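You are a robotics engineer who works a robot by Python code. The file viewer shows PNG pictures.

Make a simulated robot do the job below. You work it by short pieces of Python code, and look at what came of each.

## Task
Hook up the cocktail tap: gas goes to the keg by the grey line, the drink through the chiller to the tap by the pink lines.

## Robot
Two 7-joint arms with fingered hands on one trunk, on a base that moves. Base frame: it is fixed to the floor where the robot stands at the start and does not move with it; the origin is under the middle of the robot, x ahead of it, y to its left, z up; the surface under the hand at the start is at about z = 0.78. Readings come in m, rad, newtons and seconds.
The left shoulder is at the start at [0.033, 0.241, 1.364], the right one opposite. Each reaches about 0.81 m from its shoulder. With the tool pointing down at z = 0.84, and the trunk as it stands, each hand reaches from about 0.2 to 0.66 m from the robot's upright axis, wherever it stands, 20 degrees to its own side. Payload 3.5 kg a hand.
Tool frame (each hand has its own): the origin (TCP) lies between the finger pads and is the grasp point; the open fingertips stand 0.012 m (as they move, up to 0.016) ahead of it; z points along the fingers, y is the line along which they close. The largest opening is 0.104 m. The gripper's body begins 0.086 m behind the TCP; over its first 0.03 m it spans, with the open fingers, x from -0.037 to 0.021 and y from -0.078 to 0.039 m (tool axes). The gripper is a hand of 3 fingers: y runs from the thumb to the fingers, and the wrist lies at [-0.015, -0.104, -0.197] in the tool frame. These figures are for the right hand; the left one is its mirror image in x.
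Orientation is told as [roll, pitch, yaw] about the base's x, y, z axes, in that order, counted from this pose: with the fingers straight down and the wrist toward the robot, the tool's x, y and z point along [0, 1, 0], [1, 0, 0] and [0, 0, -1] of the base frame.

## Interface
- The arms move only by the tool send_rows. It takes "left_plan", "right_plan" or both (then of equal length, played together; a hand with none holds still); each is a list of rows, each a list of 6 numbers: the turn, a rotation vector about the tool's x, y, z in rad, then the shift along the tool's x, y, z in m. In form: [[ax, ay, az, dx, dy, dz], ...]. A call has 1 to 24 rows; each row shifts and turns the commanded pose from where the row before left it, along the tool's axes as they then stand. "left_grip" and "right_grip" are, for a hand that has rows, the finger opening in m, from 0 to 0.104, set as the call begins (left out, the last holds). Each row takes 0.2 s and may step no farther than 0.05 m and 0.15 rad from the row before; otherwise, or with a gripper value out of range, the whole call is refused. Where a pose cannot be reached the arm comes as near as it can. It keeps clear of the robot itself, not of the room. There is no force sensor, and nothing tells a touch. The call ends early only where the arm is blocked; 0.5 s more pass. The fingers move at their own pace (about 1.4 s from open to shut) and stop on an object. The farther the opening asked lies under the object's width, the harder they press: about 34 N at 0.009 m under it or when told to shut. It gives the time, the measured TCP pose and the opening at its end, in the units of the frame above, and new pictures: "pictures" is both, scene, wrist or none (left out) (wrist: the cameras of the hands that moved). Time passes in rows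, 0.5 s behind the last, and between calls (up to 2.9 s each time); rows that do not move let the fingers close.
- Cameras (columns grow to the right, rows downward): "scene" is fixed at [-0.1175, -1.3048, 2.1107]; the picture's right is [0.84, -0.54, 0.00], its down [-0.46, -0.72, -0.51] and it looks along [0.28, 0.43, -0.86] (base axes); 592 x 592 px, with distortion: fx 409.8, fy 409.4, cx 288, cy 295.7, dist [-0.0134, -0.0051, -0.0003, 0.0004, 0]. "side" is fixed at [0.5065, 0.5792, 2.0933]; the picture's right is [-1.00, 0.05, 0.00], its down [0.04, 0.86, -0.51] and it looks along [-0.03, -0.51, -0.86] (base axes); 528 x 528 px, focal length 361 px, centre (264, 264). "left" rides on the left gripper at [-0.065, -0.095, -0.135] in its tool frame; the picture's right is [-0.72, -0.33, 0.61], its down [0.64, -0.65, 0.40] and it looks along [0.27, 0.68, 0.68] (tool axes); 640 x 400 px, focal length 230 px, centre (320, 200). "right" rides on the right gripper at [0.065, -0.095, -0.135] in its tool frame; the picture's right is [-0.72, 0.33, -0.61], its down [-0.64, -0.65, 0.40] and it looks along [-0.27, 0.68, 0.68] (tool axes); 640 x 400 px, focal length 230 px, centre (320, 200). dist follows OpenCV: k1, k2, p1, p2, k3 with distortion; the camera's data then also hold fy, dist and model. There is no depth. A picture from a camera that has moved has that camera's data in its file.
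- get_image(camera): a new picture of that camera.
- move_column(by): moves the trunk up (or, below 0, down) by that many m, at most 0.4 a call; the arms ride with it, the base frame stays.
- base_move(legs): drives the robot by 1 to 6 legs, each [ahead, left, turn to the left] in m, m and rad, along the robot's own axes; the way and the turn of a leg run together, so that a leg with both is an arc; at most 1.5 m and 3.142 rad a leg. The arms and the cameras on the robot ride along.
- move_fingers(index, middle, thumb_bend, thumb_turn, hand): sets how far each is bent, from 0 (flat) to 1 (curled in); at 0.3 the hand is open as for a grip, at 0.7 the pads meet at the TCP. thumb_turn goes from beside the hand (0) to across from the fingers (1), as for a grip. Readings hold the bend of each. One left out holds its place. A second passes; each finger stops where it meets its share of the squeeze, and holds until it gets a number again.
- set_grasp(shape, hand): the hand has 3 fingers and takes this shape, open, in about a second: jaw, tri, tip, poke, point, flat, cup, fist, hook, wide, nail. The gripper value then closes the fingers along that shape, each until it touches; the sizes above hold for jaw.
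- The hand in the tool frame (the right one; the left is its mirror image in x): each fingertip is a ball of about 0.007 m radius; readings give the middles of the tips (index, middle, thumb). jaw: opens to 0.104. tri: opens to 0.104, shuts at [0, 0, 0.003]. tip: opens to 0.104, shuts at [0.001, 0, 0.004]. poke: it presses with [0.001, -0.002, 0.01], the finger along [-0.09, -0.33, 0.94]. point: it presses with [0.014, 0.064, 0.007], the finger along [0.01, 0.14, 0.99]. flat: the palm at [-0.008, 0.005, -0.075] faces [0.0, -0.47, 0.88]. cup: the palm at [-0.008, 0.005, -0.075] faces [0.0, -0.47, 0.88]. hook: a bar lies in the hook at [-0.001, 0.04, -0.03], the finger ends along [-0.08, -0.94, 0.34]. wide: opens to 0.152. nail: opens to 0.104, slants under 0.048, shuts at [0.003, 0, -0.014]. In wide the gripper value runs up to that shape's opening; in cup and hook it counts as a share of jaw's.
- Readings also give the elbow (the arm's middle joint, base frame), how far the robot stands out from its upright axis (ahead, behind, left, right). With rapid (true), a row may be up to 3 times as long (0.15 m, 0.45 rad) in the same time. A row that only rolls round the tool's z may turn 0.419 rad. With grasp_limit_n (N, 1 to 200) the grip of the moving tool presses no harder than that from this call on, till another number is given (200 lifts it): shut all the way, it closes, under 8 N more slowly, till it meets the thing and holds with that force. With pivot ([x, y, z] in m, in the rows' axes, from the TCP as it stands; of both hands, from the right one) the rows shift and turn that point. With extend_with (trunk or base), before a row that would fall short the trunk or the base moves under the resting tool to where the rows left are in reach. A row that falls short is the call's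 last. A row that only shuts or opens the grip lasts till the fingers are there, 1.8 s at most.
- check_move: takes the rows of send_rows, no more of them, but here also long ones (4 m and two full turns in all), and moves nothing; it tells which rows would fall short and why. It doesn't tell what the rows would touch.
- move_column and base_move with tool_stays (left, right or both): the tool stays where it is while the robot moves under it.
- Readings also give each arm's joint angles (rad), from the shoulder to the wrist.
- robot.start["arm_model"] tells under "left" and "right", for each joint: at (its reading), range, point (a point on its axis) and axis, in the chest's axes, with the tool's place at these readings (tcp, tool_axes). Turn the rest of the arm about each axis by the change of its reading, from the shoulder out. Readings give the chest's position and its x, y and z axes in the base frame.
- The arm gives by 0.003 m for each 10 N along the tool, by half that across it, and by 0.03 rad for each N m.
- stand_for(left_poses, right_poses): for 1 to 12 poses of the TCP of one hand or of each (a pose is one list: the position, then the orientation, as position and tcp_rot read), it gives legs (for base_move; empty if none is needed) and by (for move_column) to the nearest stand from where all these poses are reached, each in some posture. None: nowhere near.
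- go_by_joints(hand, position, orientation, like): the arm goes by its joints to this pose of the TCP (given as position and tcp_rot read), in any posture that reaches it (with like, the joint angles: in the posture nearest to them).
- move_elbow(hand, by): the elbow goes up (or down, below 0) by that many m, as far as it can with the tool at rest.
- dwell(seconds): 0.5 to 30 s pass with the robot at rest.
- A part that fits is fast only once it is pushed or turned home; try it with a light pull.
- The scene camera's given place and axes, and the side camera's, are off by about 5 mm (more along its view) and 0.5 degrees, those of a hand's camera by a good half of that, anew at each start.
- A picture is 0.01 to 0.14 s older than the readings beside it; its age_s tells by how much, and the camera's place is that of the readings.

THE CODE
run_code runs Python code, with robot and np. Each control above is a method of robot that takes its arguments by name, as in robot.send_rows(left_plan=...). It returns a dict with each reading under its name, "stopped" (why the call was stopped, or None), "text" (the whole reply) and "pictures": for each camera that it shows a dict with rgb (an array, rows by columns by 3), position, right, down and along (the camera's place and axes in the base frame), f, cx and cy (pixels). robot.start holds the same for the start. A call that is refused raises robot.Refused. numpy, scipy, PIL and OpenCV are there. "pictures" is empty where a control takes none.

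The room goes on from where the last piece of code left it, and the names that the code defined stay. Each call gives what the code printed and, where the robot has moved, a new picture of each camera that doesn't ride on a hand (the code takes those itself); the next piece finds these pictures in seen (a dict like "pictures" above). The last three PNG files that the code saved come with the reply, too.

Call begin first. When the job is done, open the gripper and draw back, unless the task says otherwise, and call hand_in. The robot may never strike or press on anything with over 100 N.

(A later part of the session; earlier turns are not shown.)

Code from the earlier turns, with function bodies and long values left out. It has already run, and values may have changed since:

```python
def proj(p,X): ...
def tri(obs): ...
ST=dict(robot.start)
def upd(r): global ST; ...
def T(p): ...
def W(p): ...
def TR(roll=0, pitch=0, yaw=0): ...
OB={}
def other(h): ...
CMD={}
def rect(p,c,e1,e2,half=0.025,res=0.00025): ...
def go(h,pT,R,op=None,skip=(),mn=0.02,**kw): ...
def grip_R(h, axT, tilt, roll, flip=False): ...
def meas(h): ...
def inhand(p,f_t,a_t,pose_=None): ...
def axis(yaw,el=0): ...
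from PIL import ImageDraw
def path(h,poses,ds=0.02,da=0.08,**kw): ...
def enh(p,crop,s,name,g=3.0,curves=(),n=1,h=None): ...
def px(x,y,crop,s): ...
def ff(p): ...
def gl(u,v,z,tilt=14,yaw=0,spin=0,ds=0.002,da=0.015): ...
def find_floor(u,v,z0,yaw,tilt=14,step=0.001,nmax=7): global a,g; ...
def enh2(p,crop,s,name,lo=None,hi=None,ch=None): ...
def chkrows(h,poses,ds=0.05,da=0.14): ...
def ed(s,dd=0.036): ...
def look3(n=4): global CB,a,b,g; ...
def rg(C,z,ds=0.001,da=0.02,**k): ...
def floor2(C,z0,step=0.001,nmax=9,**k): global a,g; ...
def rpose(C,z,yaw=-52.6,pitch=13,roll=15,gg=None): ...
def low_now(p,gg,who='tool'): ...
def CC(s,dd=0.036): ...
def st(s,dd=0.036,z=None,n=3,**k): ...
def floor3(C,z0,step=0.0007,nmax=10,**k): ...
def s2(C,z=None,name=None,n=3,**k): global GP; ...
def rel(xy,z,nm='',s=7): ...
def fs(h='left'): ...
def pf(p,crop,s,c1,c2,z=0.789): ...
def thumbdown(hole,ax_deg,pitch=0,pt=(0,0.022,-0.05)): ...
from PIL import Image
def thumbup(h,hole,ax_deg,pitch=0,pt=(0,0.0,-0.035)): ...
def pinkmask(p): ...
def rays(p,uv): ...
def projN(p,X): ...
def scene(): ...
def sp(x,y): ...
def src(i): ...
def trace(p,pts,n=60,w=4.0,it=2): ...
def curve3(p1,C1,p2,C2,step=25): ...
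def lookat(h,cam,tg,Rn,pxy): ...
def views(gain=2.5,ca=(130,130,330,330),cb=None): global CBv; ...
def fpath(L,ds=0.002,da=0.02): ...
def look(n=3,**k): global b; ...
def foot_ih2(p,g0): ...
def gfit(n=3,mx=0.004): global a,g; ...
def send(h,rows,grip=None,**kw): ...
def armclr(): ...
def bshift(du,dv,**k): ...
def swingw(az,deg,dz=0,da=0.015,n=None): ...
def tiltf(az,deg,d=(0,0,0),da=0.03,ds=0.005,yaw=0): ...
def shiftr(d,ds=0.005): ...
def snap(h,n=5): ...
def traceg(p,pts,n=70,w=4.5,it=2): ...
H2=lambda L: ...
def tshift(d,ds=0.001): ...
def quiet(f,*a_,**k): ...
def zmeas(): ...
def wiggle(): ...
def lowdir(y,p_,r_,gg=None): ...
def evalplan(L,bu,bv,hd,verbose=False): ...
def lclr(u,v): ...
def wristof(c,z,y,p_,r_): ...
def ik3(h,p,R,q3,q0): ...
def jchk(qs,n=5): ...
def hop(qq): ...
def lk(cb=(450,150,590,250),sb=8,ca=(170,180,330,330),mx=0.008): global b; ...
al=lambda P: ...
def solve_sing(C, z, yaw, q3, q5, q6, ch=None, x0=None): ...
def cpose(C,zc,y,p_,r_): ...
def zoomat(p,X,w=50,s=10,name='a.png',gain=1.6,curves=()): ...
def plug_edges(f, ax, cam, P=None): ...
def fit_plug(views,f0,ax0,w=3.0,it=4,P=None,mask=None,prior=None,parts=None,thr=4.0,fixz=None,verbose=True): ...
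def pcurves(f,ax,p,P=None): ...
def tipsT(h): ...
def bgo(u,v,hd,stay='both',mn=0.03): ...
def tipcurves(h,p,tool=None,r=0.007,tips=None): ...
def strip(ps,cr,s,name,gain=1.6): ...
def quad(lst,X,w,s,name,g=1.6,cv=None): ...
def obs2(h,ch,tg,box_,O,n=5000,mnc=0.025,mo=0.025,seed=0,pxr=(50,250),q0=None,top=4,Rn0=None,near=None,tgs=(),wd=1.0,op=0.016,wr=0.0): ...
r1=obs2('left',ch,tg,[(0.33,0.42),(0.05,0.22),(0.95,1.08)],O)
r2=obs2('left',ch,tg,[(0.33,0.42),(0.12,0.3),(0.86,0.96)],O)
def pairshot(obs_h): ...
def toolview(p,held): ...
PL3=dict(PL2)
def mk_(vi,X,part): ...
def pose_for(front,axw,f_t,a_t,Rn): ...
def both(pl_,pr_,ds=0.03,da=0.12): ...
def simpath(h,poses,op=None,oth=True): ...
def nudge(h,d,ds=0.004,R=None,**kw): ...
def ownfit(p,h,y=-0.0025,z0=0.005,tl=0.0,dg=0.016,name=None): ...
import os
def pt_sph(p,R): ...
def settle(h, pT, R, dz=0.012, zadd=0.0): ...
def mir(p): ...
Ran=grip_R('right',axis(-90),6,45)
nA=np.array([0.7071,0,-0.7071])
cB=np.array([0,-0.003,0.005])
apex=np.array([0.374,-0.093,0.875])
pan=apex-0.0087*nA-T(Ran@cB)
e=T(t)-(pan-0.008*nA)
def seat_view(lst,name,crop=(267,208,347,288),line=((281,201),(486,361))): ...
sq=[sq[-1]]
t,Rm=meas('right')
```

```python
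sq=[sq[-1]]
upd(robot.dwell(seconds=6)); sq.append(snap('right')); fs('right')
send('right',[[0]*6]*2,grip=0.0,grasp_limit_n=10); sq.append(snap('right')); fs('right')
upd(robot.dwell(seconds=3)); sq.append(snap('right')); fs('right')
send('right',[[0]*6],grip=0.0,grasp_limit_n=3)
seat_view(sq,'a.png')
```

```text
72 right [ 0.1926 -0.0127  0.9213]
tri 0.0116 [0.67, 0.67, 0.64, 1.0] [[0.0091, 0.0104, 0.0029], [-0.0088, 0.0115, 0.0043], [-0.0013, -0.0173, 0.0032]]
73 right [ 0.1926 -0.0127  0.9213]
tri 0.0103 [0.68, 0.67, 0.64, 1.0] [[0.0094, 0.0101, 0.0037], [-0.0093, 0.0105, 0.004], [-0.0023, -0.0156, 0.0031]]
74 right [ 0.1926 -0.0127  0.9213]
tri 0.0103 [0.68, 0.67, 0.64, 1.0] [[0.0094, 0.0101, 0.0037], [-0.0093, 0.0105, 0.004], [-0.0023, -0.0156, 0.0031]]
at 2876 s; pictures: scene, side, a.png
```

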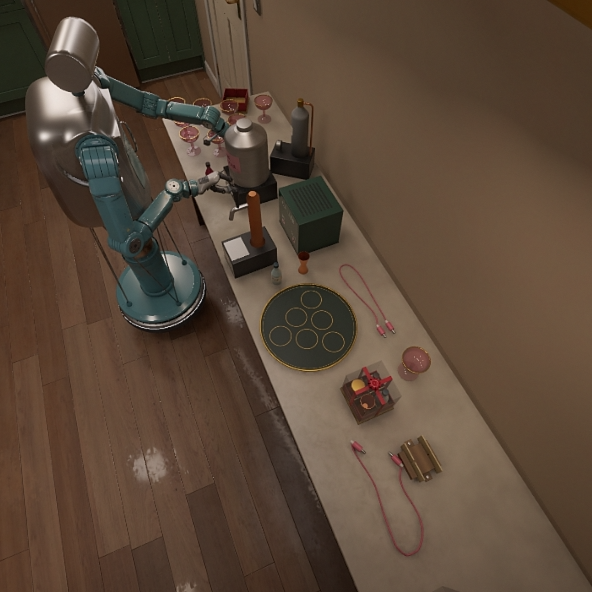

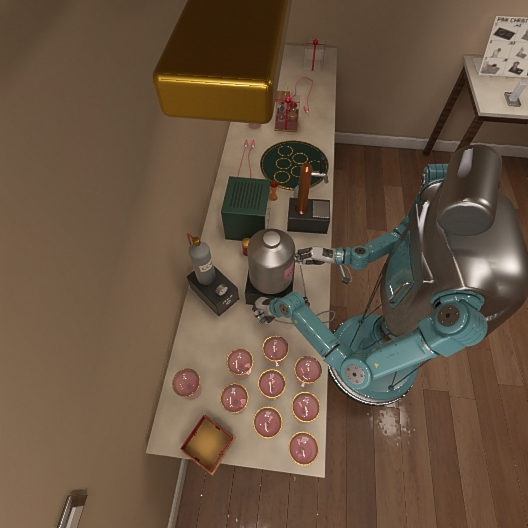

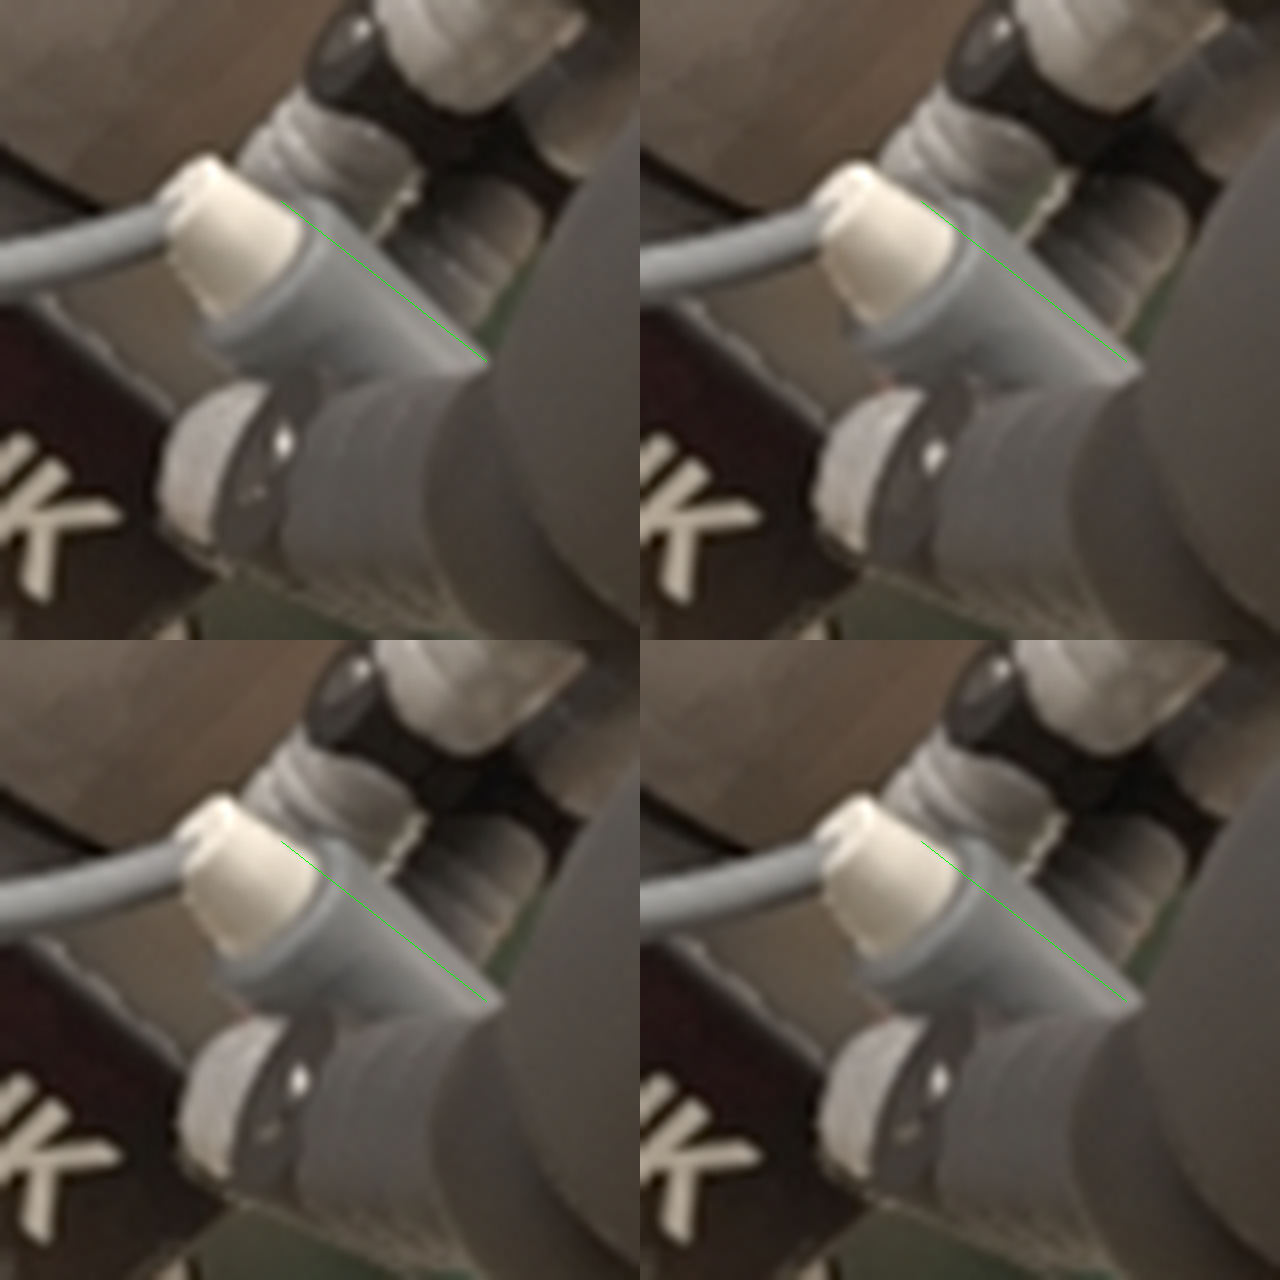

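```python
a=snap('right'); f,a_,tv=ownfit(a,'right',y=-0.003,z0=0.000,tl=0.12,dg=0.020)
fBt=np.array([-0.0203,-0.003,0.003]); aBt=np.array([-np.cos(0.13),0,np.sin(0.13)])
Pk=np.array([0.3732,0.0225,0.830])
pk,Rk=pose_for(Pk-[0.0148+0.007,0,0],axis(0),fBt,aBt,grip_R('right',axis(0),7,30))
PR=[([0.31,-0.06,0.89],TR(-6,-35,45)),([0.305,-0.005,0.86],Rk),(pk-[0.015,0.003,0],Rk),(pk-[0.012,0,0],Rk),(pk,Rk)]
print(simpath('right',PR))
path('right',PR[:3],ds=0.02,da=0.12); path('right',PR[3:],ds=0.004)
o1=pairshot('left'); f,a=inhand(o1,fBt,aBt,o1['held']); print(f,a)
def ringc(P,ax=axis(0),r=0.0108):
    e1=np.cross(ax,[0,0,1.]); return [[W(P+r*(np.cos(t)*e1+np.sin(t)*np.array([0,0,1.]))) for t in np.linspace(0,6.28,24)]+[W(P)]]
cr1=zoomat(o1,Pk-[0.01,0,0],45,10,'a.png',1.5,pcurves(f,a,o1,PL3)+ringc(Pk)); seat_view([sq[-1],o1['own']],'b.png')
```

```text
75 right [ 0.1926 -0.0127  0.9213]
right front x -0.0191  z at thumb -0.0008  tilt 5.3
sim right ikerr 0.0000 [(0.0237, 'h:keg'), (0.0238, 'h:kegb'), (0.0567, 'h:kegn'), (0.1344, 'a:spout')] other 0.126 q [ 0.29  0.84 -1.01  2.09 -0.4  -0.37  0.98]
sim right ikerr 0.0000 [(0.0225, 'a:spout'), (0.0436, 'h:kegb'), (0.045, 'h:bottle'), (0.045, 'h:keg')] other 0.086 q [ 1.11  0.7  -1.78  1.63 -0.29  0.36  1.06]
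sim right ikerr 0.0000 [(0.0169, 'h:bottle'), (0.0261, 'a:spout'), (0.0345, 'h:table'), (0.0383, 'h:kegb')] other 0.080 q [ 1.04  0.58 -1.74  1.47 -0.29  0.38  1.03]
sim right ikerr 0.0000 [(0.0137, 'h:bottle'), (0.0304, 'a:spout'), (0.0345, 'h:table'), (0.0353, 'h:kegb')] other 0.077 q [ 1.05  0.56 -1.74  1.45 -0.29  0.39  1.03]
sim right ikerr 0.0000 [(0.0139, 'h:bottle'), (0.0233, 'h:kegb'), (0.024, 'h:keg'), (0.0276, 'a:kegb')] other 0.076 q [ 1.06  0.54 -1.74  1.4  -0.28  0.42  1.04]
(np.float64(4.125575678826625e-05), 0.0137, 0.07649130068564278)
right T [0.3151 0.0221 0.8319] err mm [-0.7  0.2  0.1] rot [-6. -2.  5.] q [1.107, 0.562, -1.845, 1.47, -0.087, 0.37, 0.878]
right T [0.3313 0.0248 0.8318] err mm [ 0.4 -0.1  0. ] rot [-4. -3.  0.] q [1.122, 0.529, -1.845, 1.401, -0.082, 0.41, 0.894]
76 left [0.3466 0.1141 0.9642]
[0.3514 0.0224 0.8299] [1.     0.0018 0.0027]
a.png (525, 5, 615, 95) 10
at 2882 s; pictures: scene, side, a.png, b.png
```

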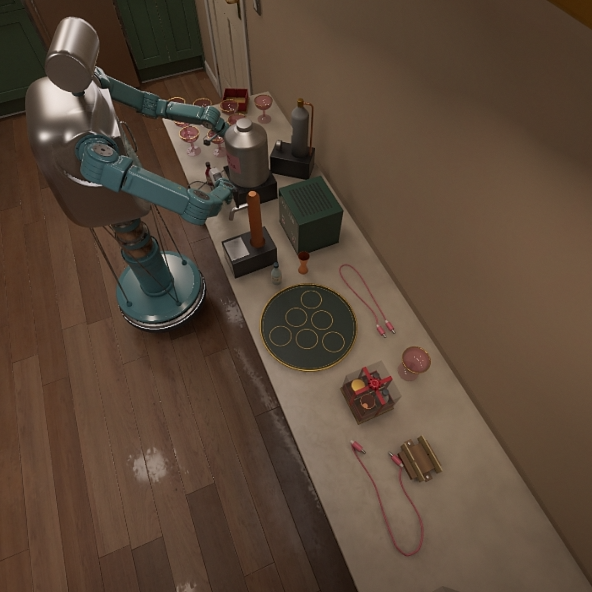

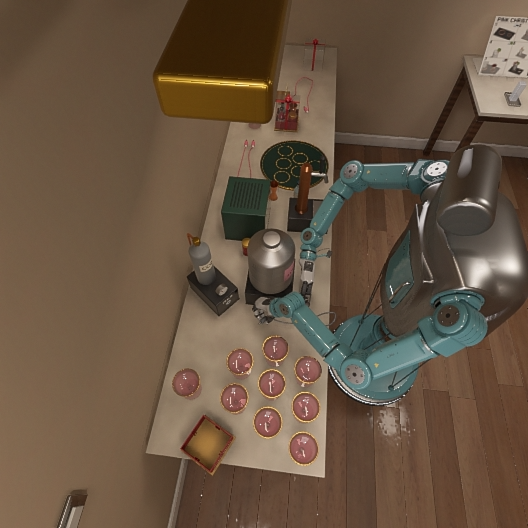

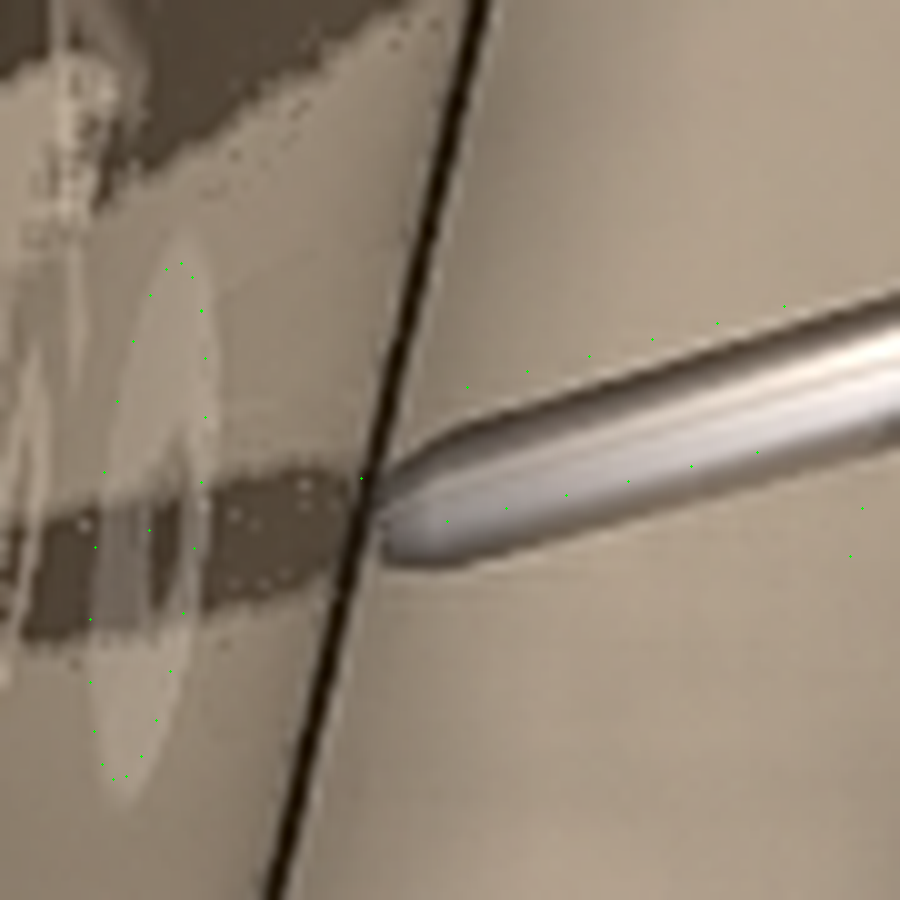

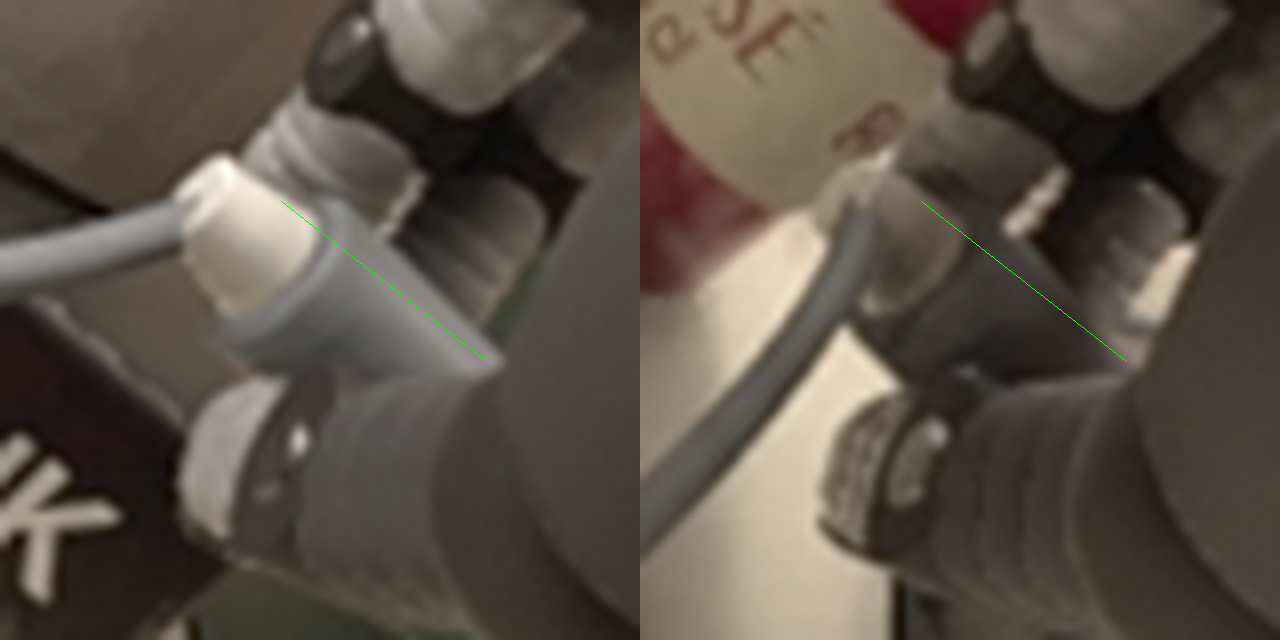

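```python
go('left',r1[1][0],r1[1][1],mn=0.02,ds=0.02,da=0.12)
o2=pairshot('left')
go('left',r1[0][0]+[0,0,0.01],r1[0][1],mn=0.02,ds=0.03,da=0.14)
go('left',r2[3][0],r2[3][1],mn=0.018,ds=0.02,da=0.12)
o3=pairshot('left')
cr2=zoomat(o2,Pk-[0.01,0,0],40,11,'a.png',1.5,pcurves(f,a,o2,PL3)+ringc(Pk)); cr3=zoomat(o3,Pk-[0.01,0,0],30,15,'b.png',1.5,pcurves(f,a,o3,PL3)+ringc(Pk)); seat_view([o1['own'],o3['own']],'c.png'); fs('left'); fs('right')
```

```text
sim left ikerr 0.0000 [(0.0316, 'h:keg'), (0.0399, 'h:kegb'), (0.0417, 'h:g1'), (0.0437, 'a:keg')] other 0.057 q [ 0.75  0.22 -0.81  1.43  0.28 -1.68  0.59]
left T [0.4036 0.1577 0.8452] err mm [-0.2 -1.  -0.6] fk [-0.6  0.1 -1.1] rot [-2.  1.  2.] open 0.0104
77 left [0.3581 0.0655 0.9901]
sim left ikerr 0.0000 [(0.0333, 'h:keg'), (0.036, 'h:kegb'), (0.0496, 'a:keg'), (0.0497, 'h:g1')] other 0.060 q [ 0.74  0.36 -0.86  1.46  0.4  -1.15  0.13]
left T [0.4675 0.143  0.8452] err mm [-1.7 -0.5 -3.1] fk [-0.5 -0.5 -0.8] rot [-1.  1. -0.] open 0.0104
sim left ikerr 0.0001 [(0.0282, 'h:keg'), (0.031, 'h:kegb'), (0.0384, 'h:g1'), (0.0568, 'a:g1')] other 0.096 q [ 0.79  0.61 -1.02  1.5   1.03 -0.53 -0.68]
left T [0.4833 0.1298 0.8764] err mm [-1.1 -0.2 -0.1] fk [-0.7  0.3  0.1] rot [-1. -1.  1.] open 0.0104
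78 left [0.3375 0.2017 0.9496]
a.png (507, 81, 587, 161) 11
b.png (431, 22, 491, 82) 15
tri 0.0104 [0.65, 0.66, 0.64, 1.0] [[-0.009, 0.012, 0.0051], [0.0093, 0.0126, 0.0039], [-0.001, -0.0172, 0.0032]]
tri 0.0103 [0.67, 0.67, 0.64, 1.0] [[0.0078, 0.0107, 0.0046], [-0.0094, 0.012, 0.0042], [-0.0001, -0.0181, 0.0034]]
at 2888 s; pictures: scene, side, a.png, b.png, c.png
```

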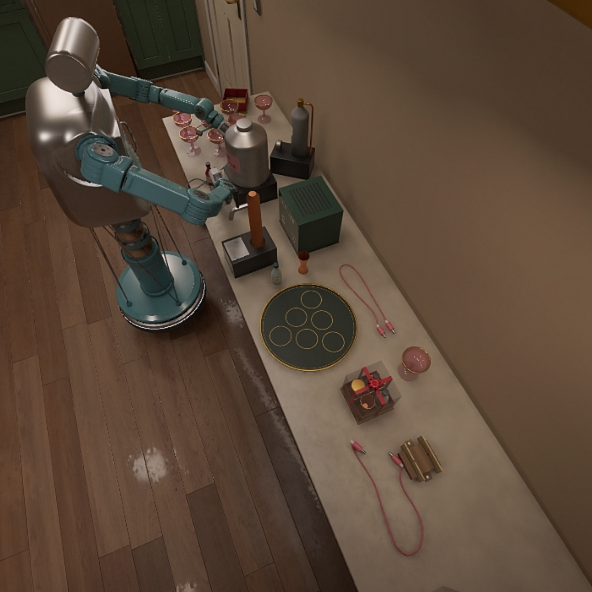

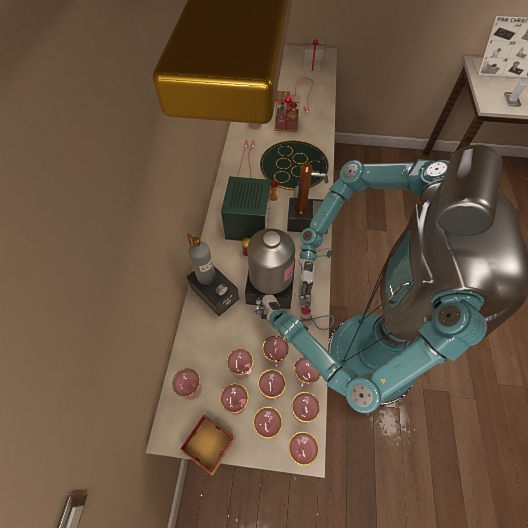

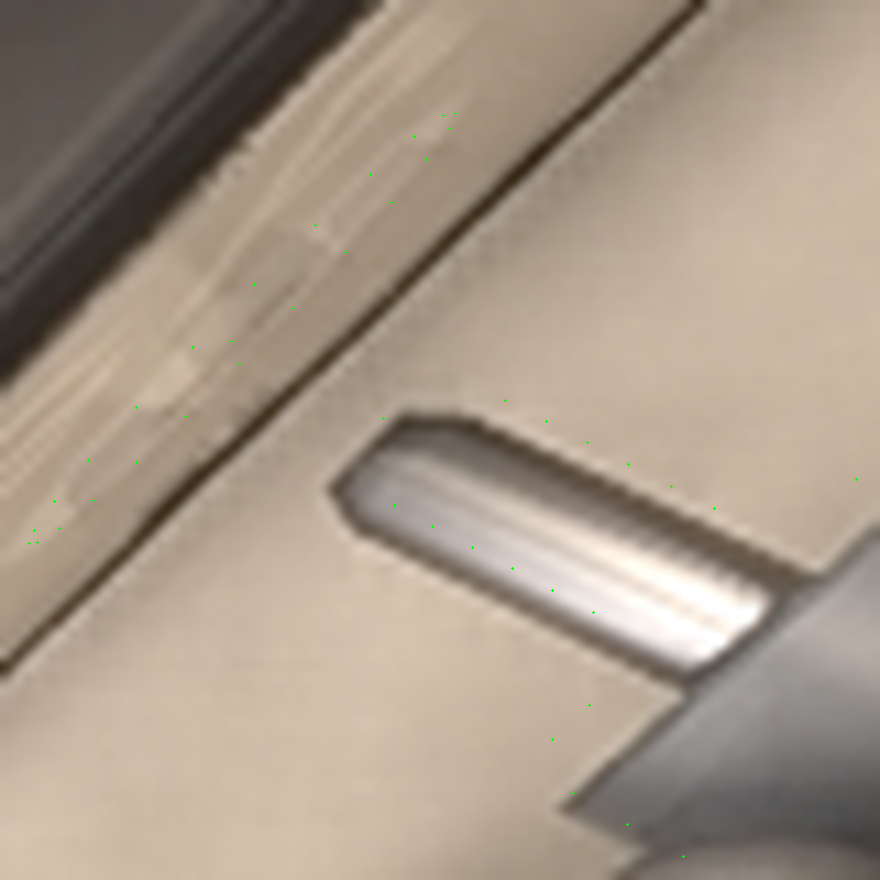

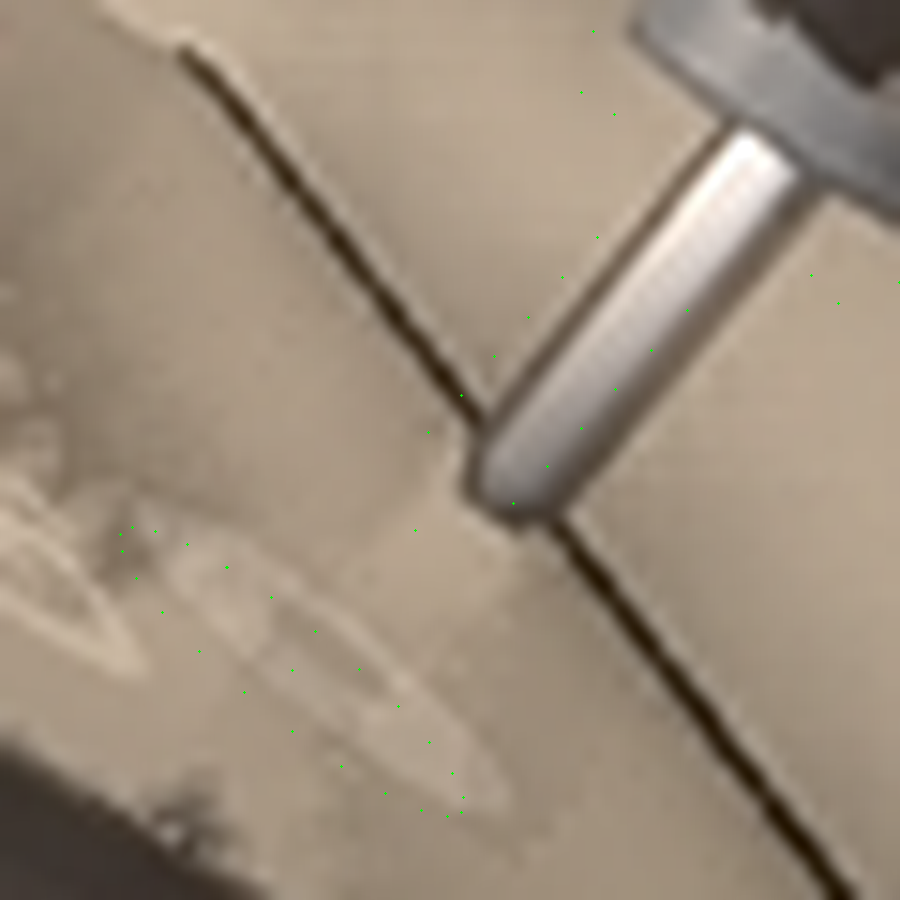

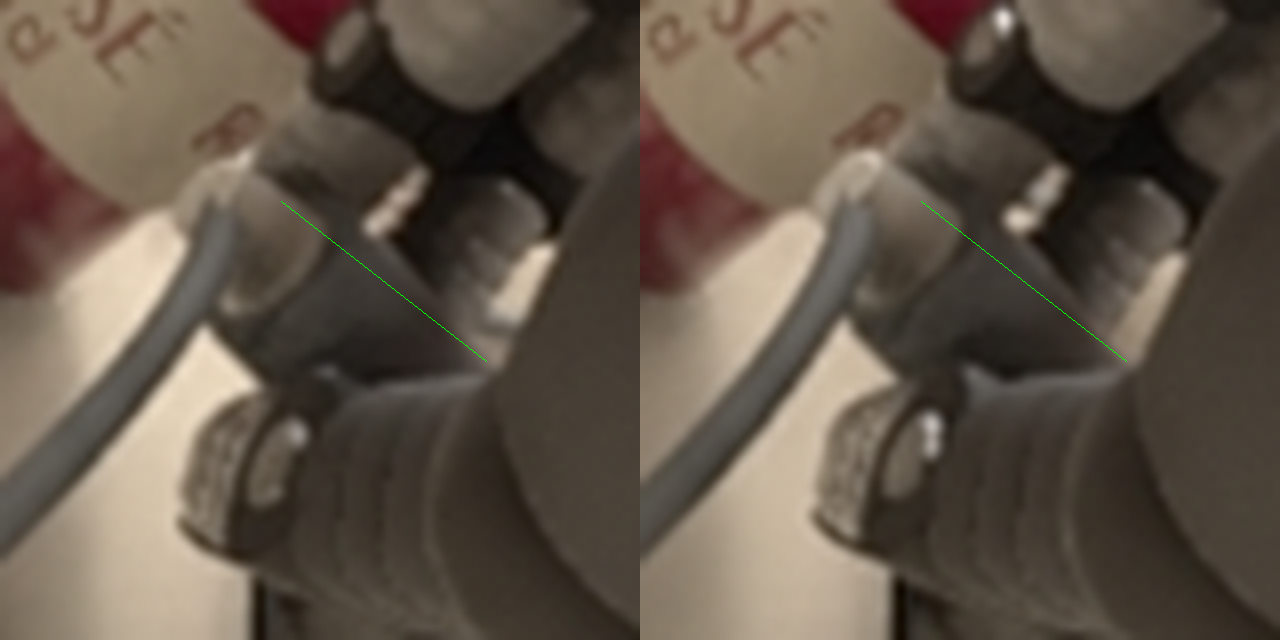

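```python
def relpin(views,P):
    # views: (picture, crop, scale, ring px, tip px, base px or None)
    tips=[];bases=[]
    for p,c,s,rg_,tp,bs in views:
        off=np.array(px(*rg_,c,s))-proj(p,W(P)); print('ring offset px',off.round(2))
        tips.append((p,*(np.array(px(*tp,c,s))-off)))
        if bs is not None: bases.append((p,*(np.array(px(*bs,c,s))-off)))
    X,r=tri(tips); print('tip - ring mm',((T(X)-P)*1000).round(2),r)
    if len(bases)>1:
        Y,r=tri(bases); d=T(X)-T(Y); print('base - ring mm',((T(Y)-P)*1000).round(2),r,'len',np.linalg.norm(d).round(4),'yaw %.1f el %.1f'%(np.degrees(np.arctan2(d[1],d[0])),np.degrees(np.arcsin(d[2]/np.linalg.norm(d)))))
    return T(X)
vv=[(o1,cr1,10,(154,516),(393,528),None),(o2,cr2,11,(252,325),(366,450),(751,632)),(o3,cr3,15,(322,659),(497,505),(778,156))]
relpin(vv,Pk); relpin([vv[0],vv[2]],Pk)
def rectv(p,P,name):
    im=rect(p,W(P),W([0,-1.,0]),np.array([0,0,-1.]),0.016,0.00008); g_=im.astype(float); lo,hi=np.percentile(g_,[2,98]); return np.clip((g_-lo)/(hi-lo)*255,0,255).astype(np.uint8)
Image.fromarray(np.hstack([rectv(p,Pk,'') for p in (o1,o2,o3)])).save('a.png')
f2,a2=fit_plug([o1,o2,o3],f+[0,0.002,-0.001],a,w=3,P=PL3,parts=('pin',),prior=(0.01,0.2))
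```

```text
ring offset px [ 0.44 -1.44]
ring offset px [ 1.83 -1.48]
ring offset px [ 1.93 -0.75]
tip - ring mm [-8.12  2.31 -0.53] [array([-0.2, -1.5]), array([1. , 1.3]), array([-0.4,  1.2])]
base - ring mm [-23.47   1.46   0.5 ] [array([0.4, 0.2]), array([-0.2,  0.3])] len 0.0154 yaw 3.2 el -3.8
ring offset px [ 0.44 -1.44]
ring offset px [ 1.93 -0.75]
tip - ring mm [-8.8   4.14  1.15] [array([ 0.9, -0.2]), array([-0.4,  0.4])]
plug front [0.3501 0.0232 0.8285] yaw 2.0 el -1.8 n 33 mad 0.27
at 2888 s; pictures: a.png
```

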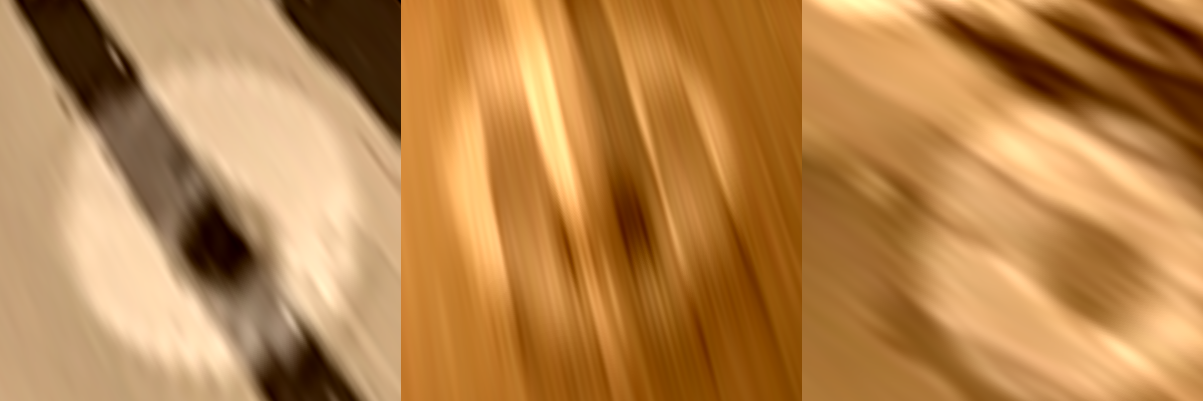

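```python
f_ref=np.mean([inhand(o,fBt,aBt,o['held'])[0] for o in (o1,o2,o3)],0); print(f_ref)
f_goal=f_ref+[0,-0.0011,0.0015]
p0=T(CMD['right'][0]); Rr=CMD['right'][1]
path('right',[(p0+[-0.005,-0.0011,0.0015],Rr),(p0+[0.0055,-0.0011,0.0015],Rr)],ds=0.003,grip=0.0,grasp_limit_n=6)
o4=pairshot('left'); f,a=inhand(o4,fBt,aBt,o4['held']); print(f,((f-f_goal)*1000).round(1)); fs('right')
enh(o4,cr3,15,'a.png',g=1.5,curves=ringc(Pk+[0,0,-0.0006],r=0.012)); seat_view([o3['own'],o4['own']],'b.png')
```

```text
[0.3515 0.0224 0.83  ]
right T [0.3357 0.0258 0.8346] err mm [-0.7  2.   1.3] rot [-4. -3.  4.] q [1.133, 0.522, -1.847, 1.388, -0.082, 0.419, 0.904]
79 left [0.3375 0.2017 0.9496]
[0.3568 0.0232 0.8322] [5.3 1.9 0.7]
tri 0.0103 [0.67, 0.67, 0.66, 1.0] [[0.0078, 0.0107, 0.0046], [-0.0094, 0.012, 0.0042], [0.0002, -0.016, 0.0031]]
at 2891 s; pictures: scene, side, a.png, b.png
```

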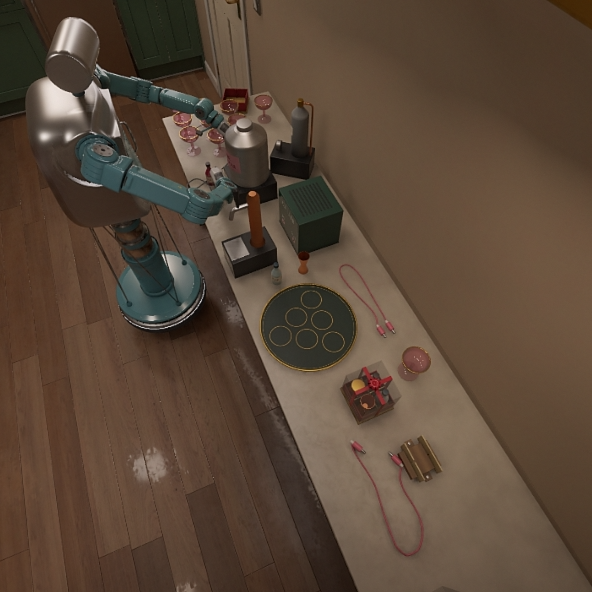

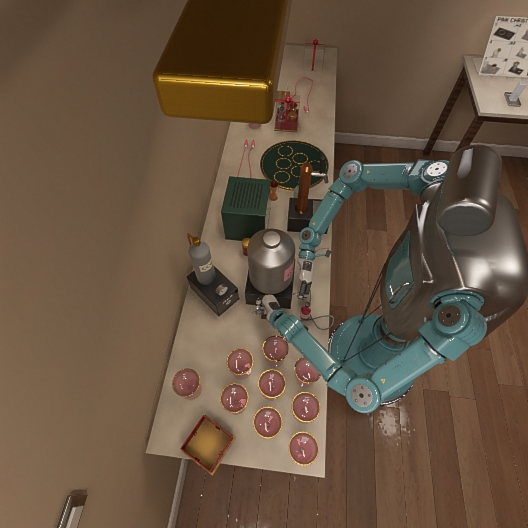

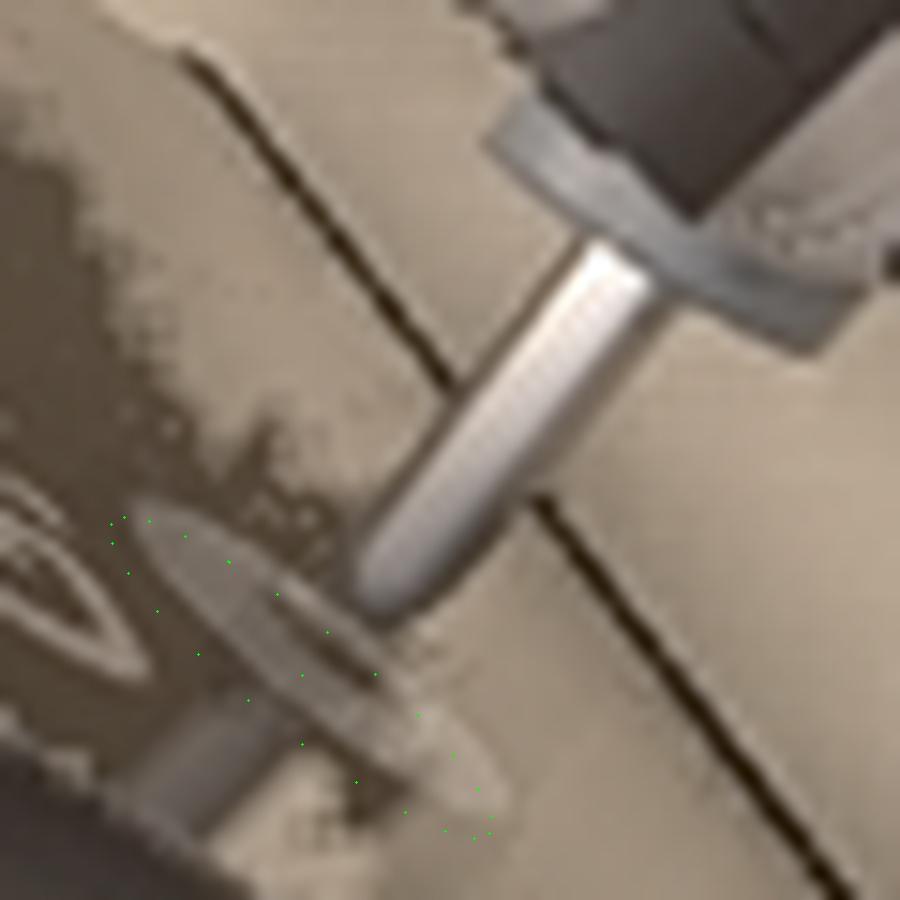

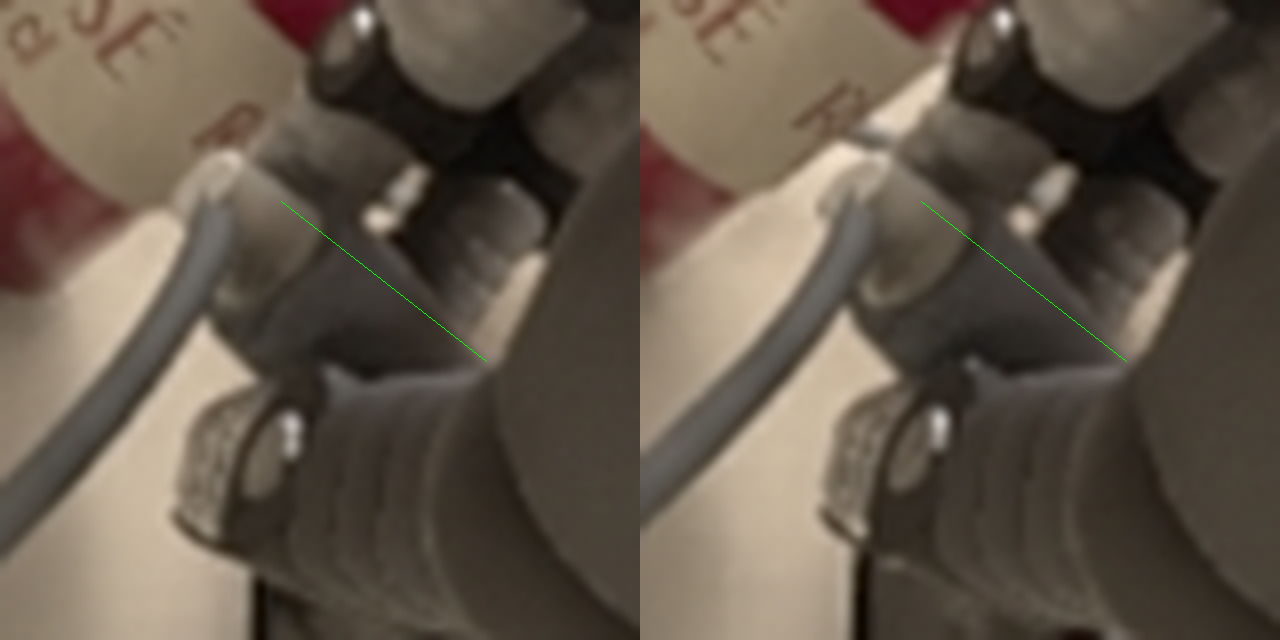

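```python
nudge('right',[0,-0.0017,-0.001])
o5=pairshot('left'); f,a=inhand(o5,fBt,aBt,o5['held']); print(f,((f-f_goal)*1000).round(1))
go('left',r1[0][0]+[0,0,0.01],r1[0][1],mn=0.018,ds=0.03,da=0.14)
pv,Rv=r1[1][0]+[-0.017,-0.003,0],r1[1][1]
go('left',pv,Rv,mn=0.02,ds=0.03,da=0.14)
o6=pairshot('left'); f,a=inhand(o6,fBt,aBt,o6['held']); print(f,((f-f_goal)*1000).round(1))
enh(o5,cr3,15,'a.png',g=1.5); cr6=zoomat(o6,Pk-[0.006,0,0],32,14,'b.png',1.5,ringc(Pk,r=0.012))
```

```text
right T [0.3363 0.0235 0.8327] err mm [-0.1  1.3  0.4] rot [-5. -2.  3.] q [1.131, 0.524, -1.847, 1.384, -0.082, 0.424, 0.901]
80 left [0.3374 0.2017 0.9496]
[0.357  0.0211 0.8314] [ 5.6 -0.2 -0.1]
sim left ikerr 0.0001 [(0.0297, 'h:keg'), (0.0316, 'h:kegb'), (0.0401, 'h:g1'), (0.0611, 'a:g1')] other 0.083 q [ 0.75  0.36 -0.87  1.47  0.4  -1.15  0.13]
left T [0.4683 0.1434 0.848 ] err mm [-0.8 -0.  -0.3] fk [-0.6  0.3  0.7] rot [-2. -2.  2.] open 0.0104
sim left ikerr 0.0000 [(0.0362, 'h:keg'), (0.0407, 'h:kegb'), (0.0452, 'h:bottle'), (0.0455, 'h:g1')] other 0.054 q [ 0.71  0.24 -0.82  1.52  0.27 -1.72  0.62]
left T [0.3847 0.1561 0.8458] err mm [-2.1  0.4  0. ] fk [-2.1  0.3  1.7] rot [ 2.  3. -3.] open 0.0104
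81 left [0.339  0.0627 0.9904]
[0.357  0.0213 0.8318] [ 5.5 -0.   0.3]
b.png (466, 70, 530, 134) 14
at 2895 s; pictures: scene, side, a.png, b.png
```

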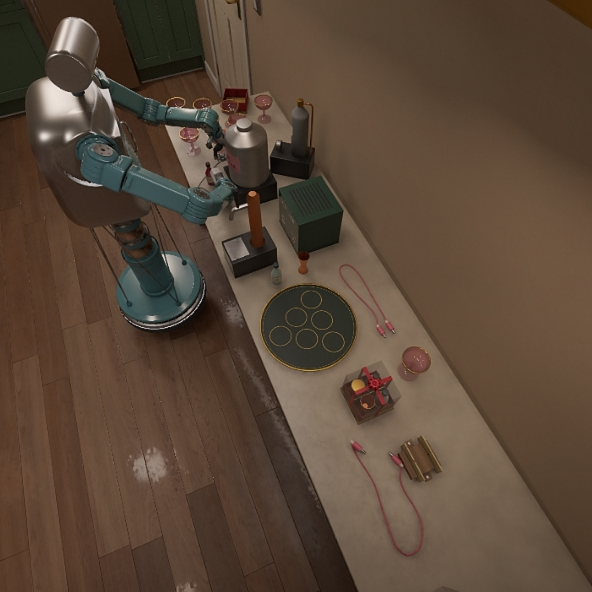

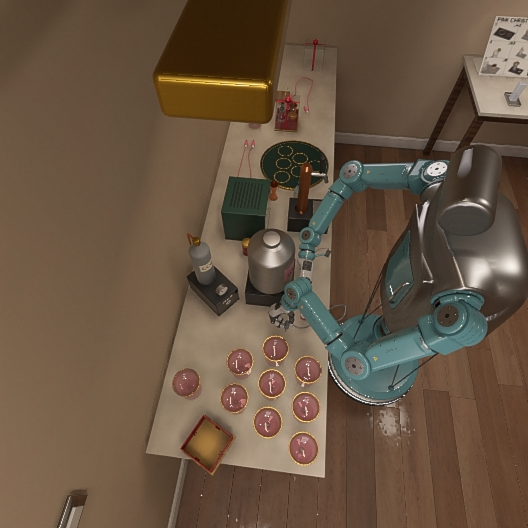

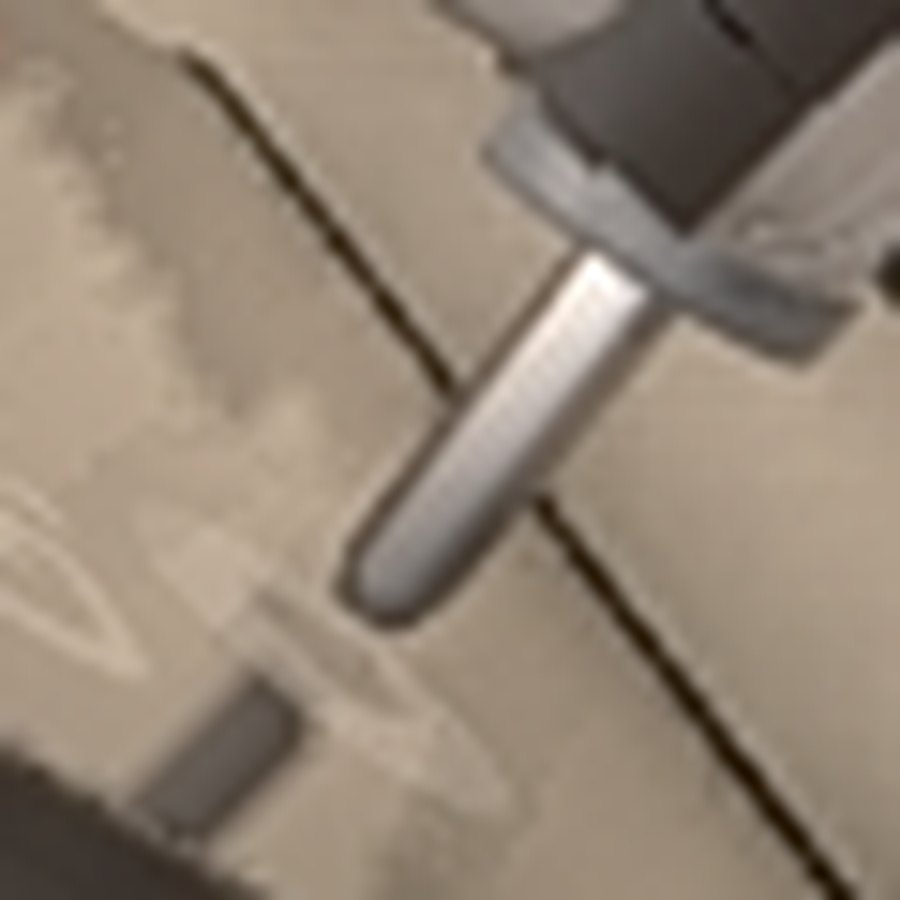

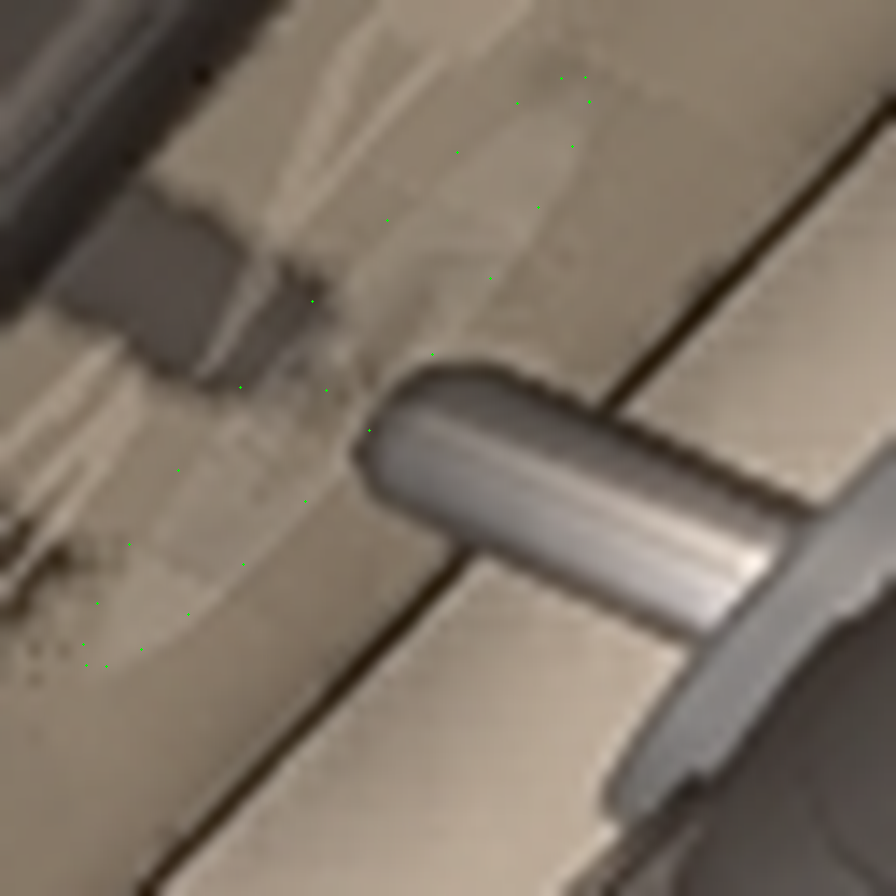

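```python
sq=[o6]
def istep(h,d,f_t,a_t,goal,obs=True):
    nudge(h,d,ds=0.001)
    o=pairshot(other(h)); f,a=inhand(o,f_t,a_t,o['held']); print('  plug-goal mm',((f-goal)*1000).round(1),ST[h+'_opening'],ST[h+'_fingertips']); return o
for k in range(2): sq.append(istep('right',[0.002,0,0],fBt,aBt,f_goal))
strip(sq,cr6,9,'a.png'); seat_view([o['own'] for o in sq],'b.png')
```

```text
right T [0.3368 0.0232 0.8329] err mm [-1.6  1.1  0.6] rot [-5. -2.  3.] q [1.131, 0.52, -1.845, 1.374, -0.082, 0.431, 0.902]
82 left [0.339  0.0628 0.9904]
  plug-goal mm [ 7.  -0.7 -0.6] 0.0116 [[0.0078, 0.0107, 0.0046], [-0.0094, 0.012, 0.0042], [-0.0006, -0.0161, 0.0032]]
right T [0.3385 0.0218 0.8336] err mm [-1.9 -0.3  1.3] rot [-3. -1.  7.] q [1.131, 0.515, -1.847, 1.361, -0.08, 0.442, 0.904]
83 left [0.3387 0.0628 0.9905]
  plug-goal mm [ 7.4 -0.8 -0.3] 0.0119 [[0.0078, 0.0107, 0.0046], [-0.0086, 0.0107, 0.0027], [-0.0006, -0.0161, 0.0032]]
at 2898 s; pictures: scene, side, a.png, b.png
```

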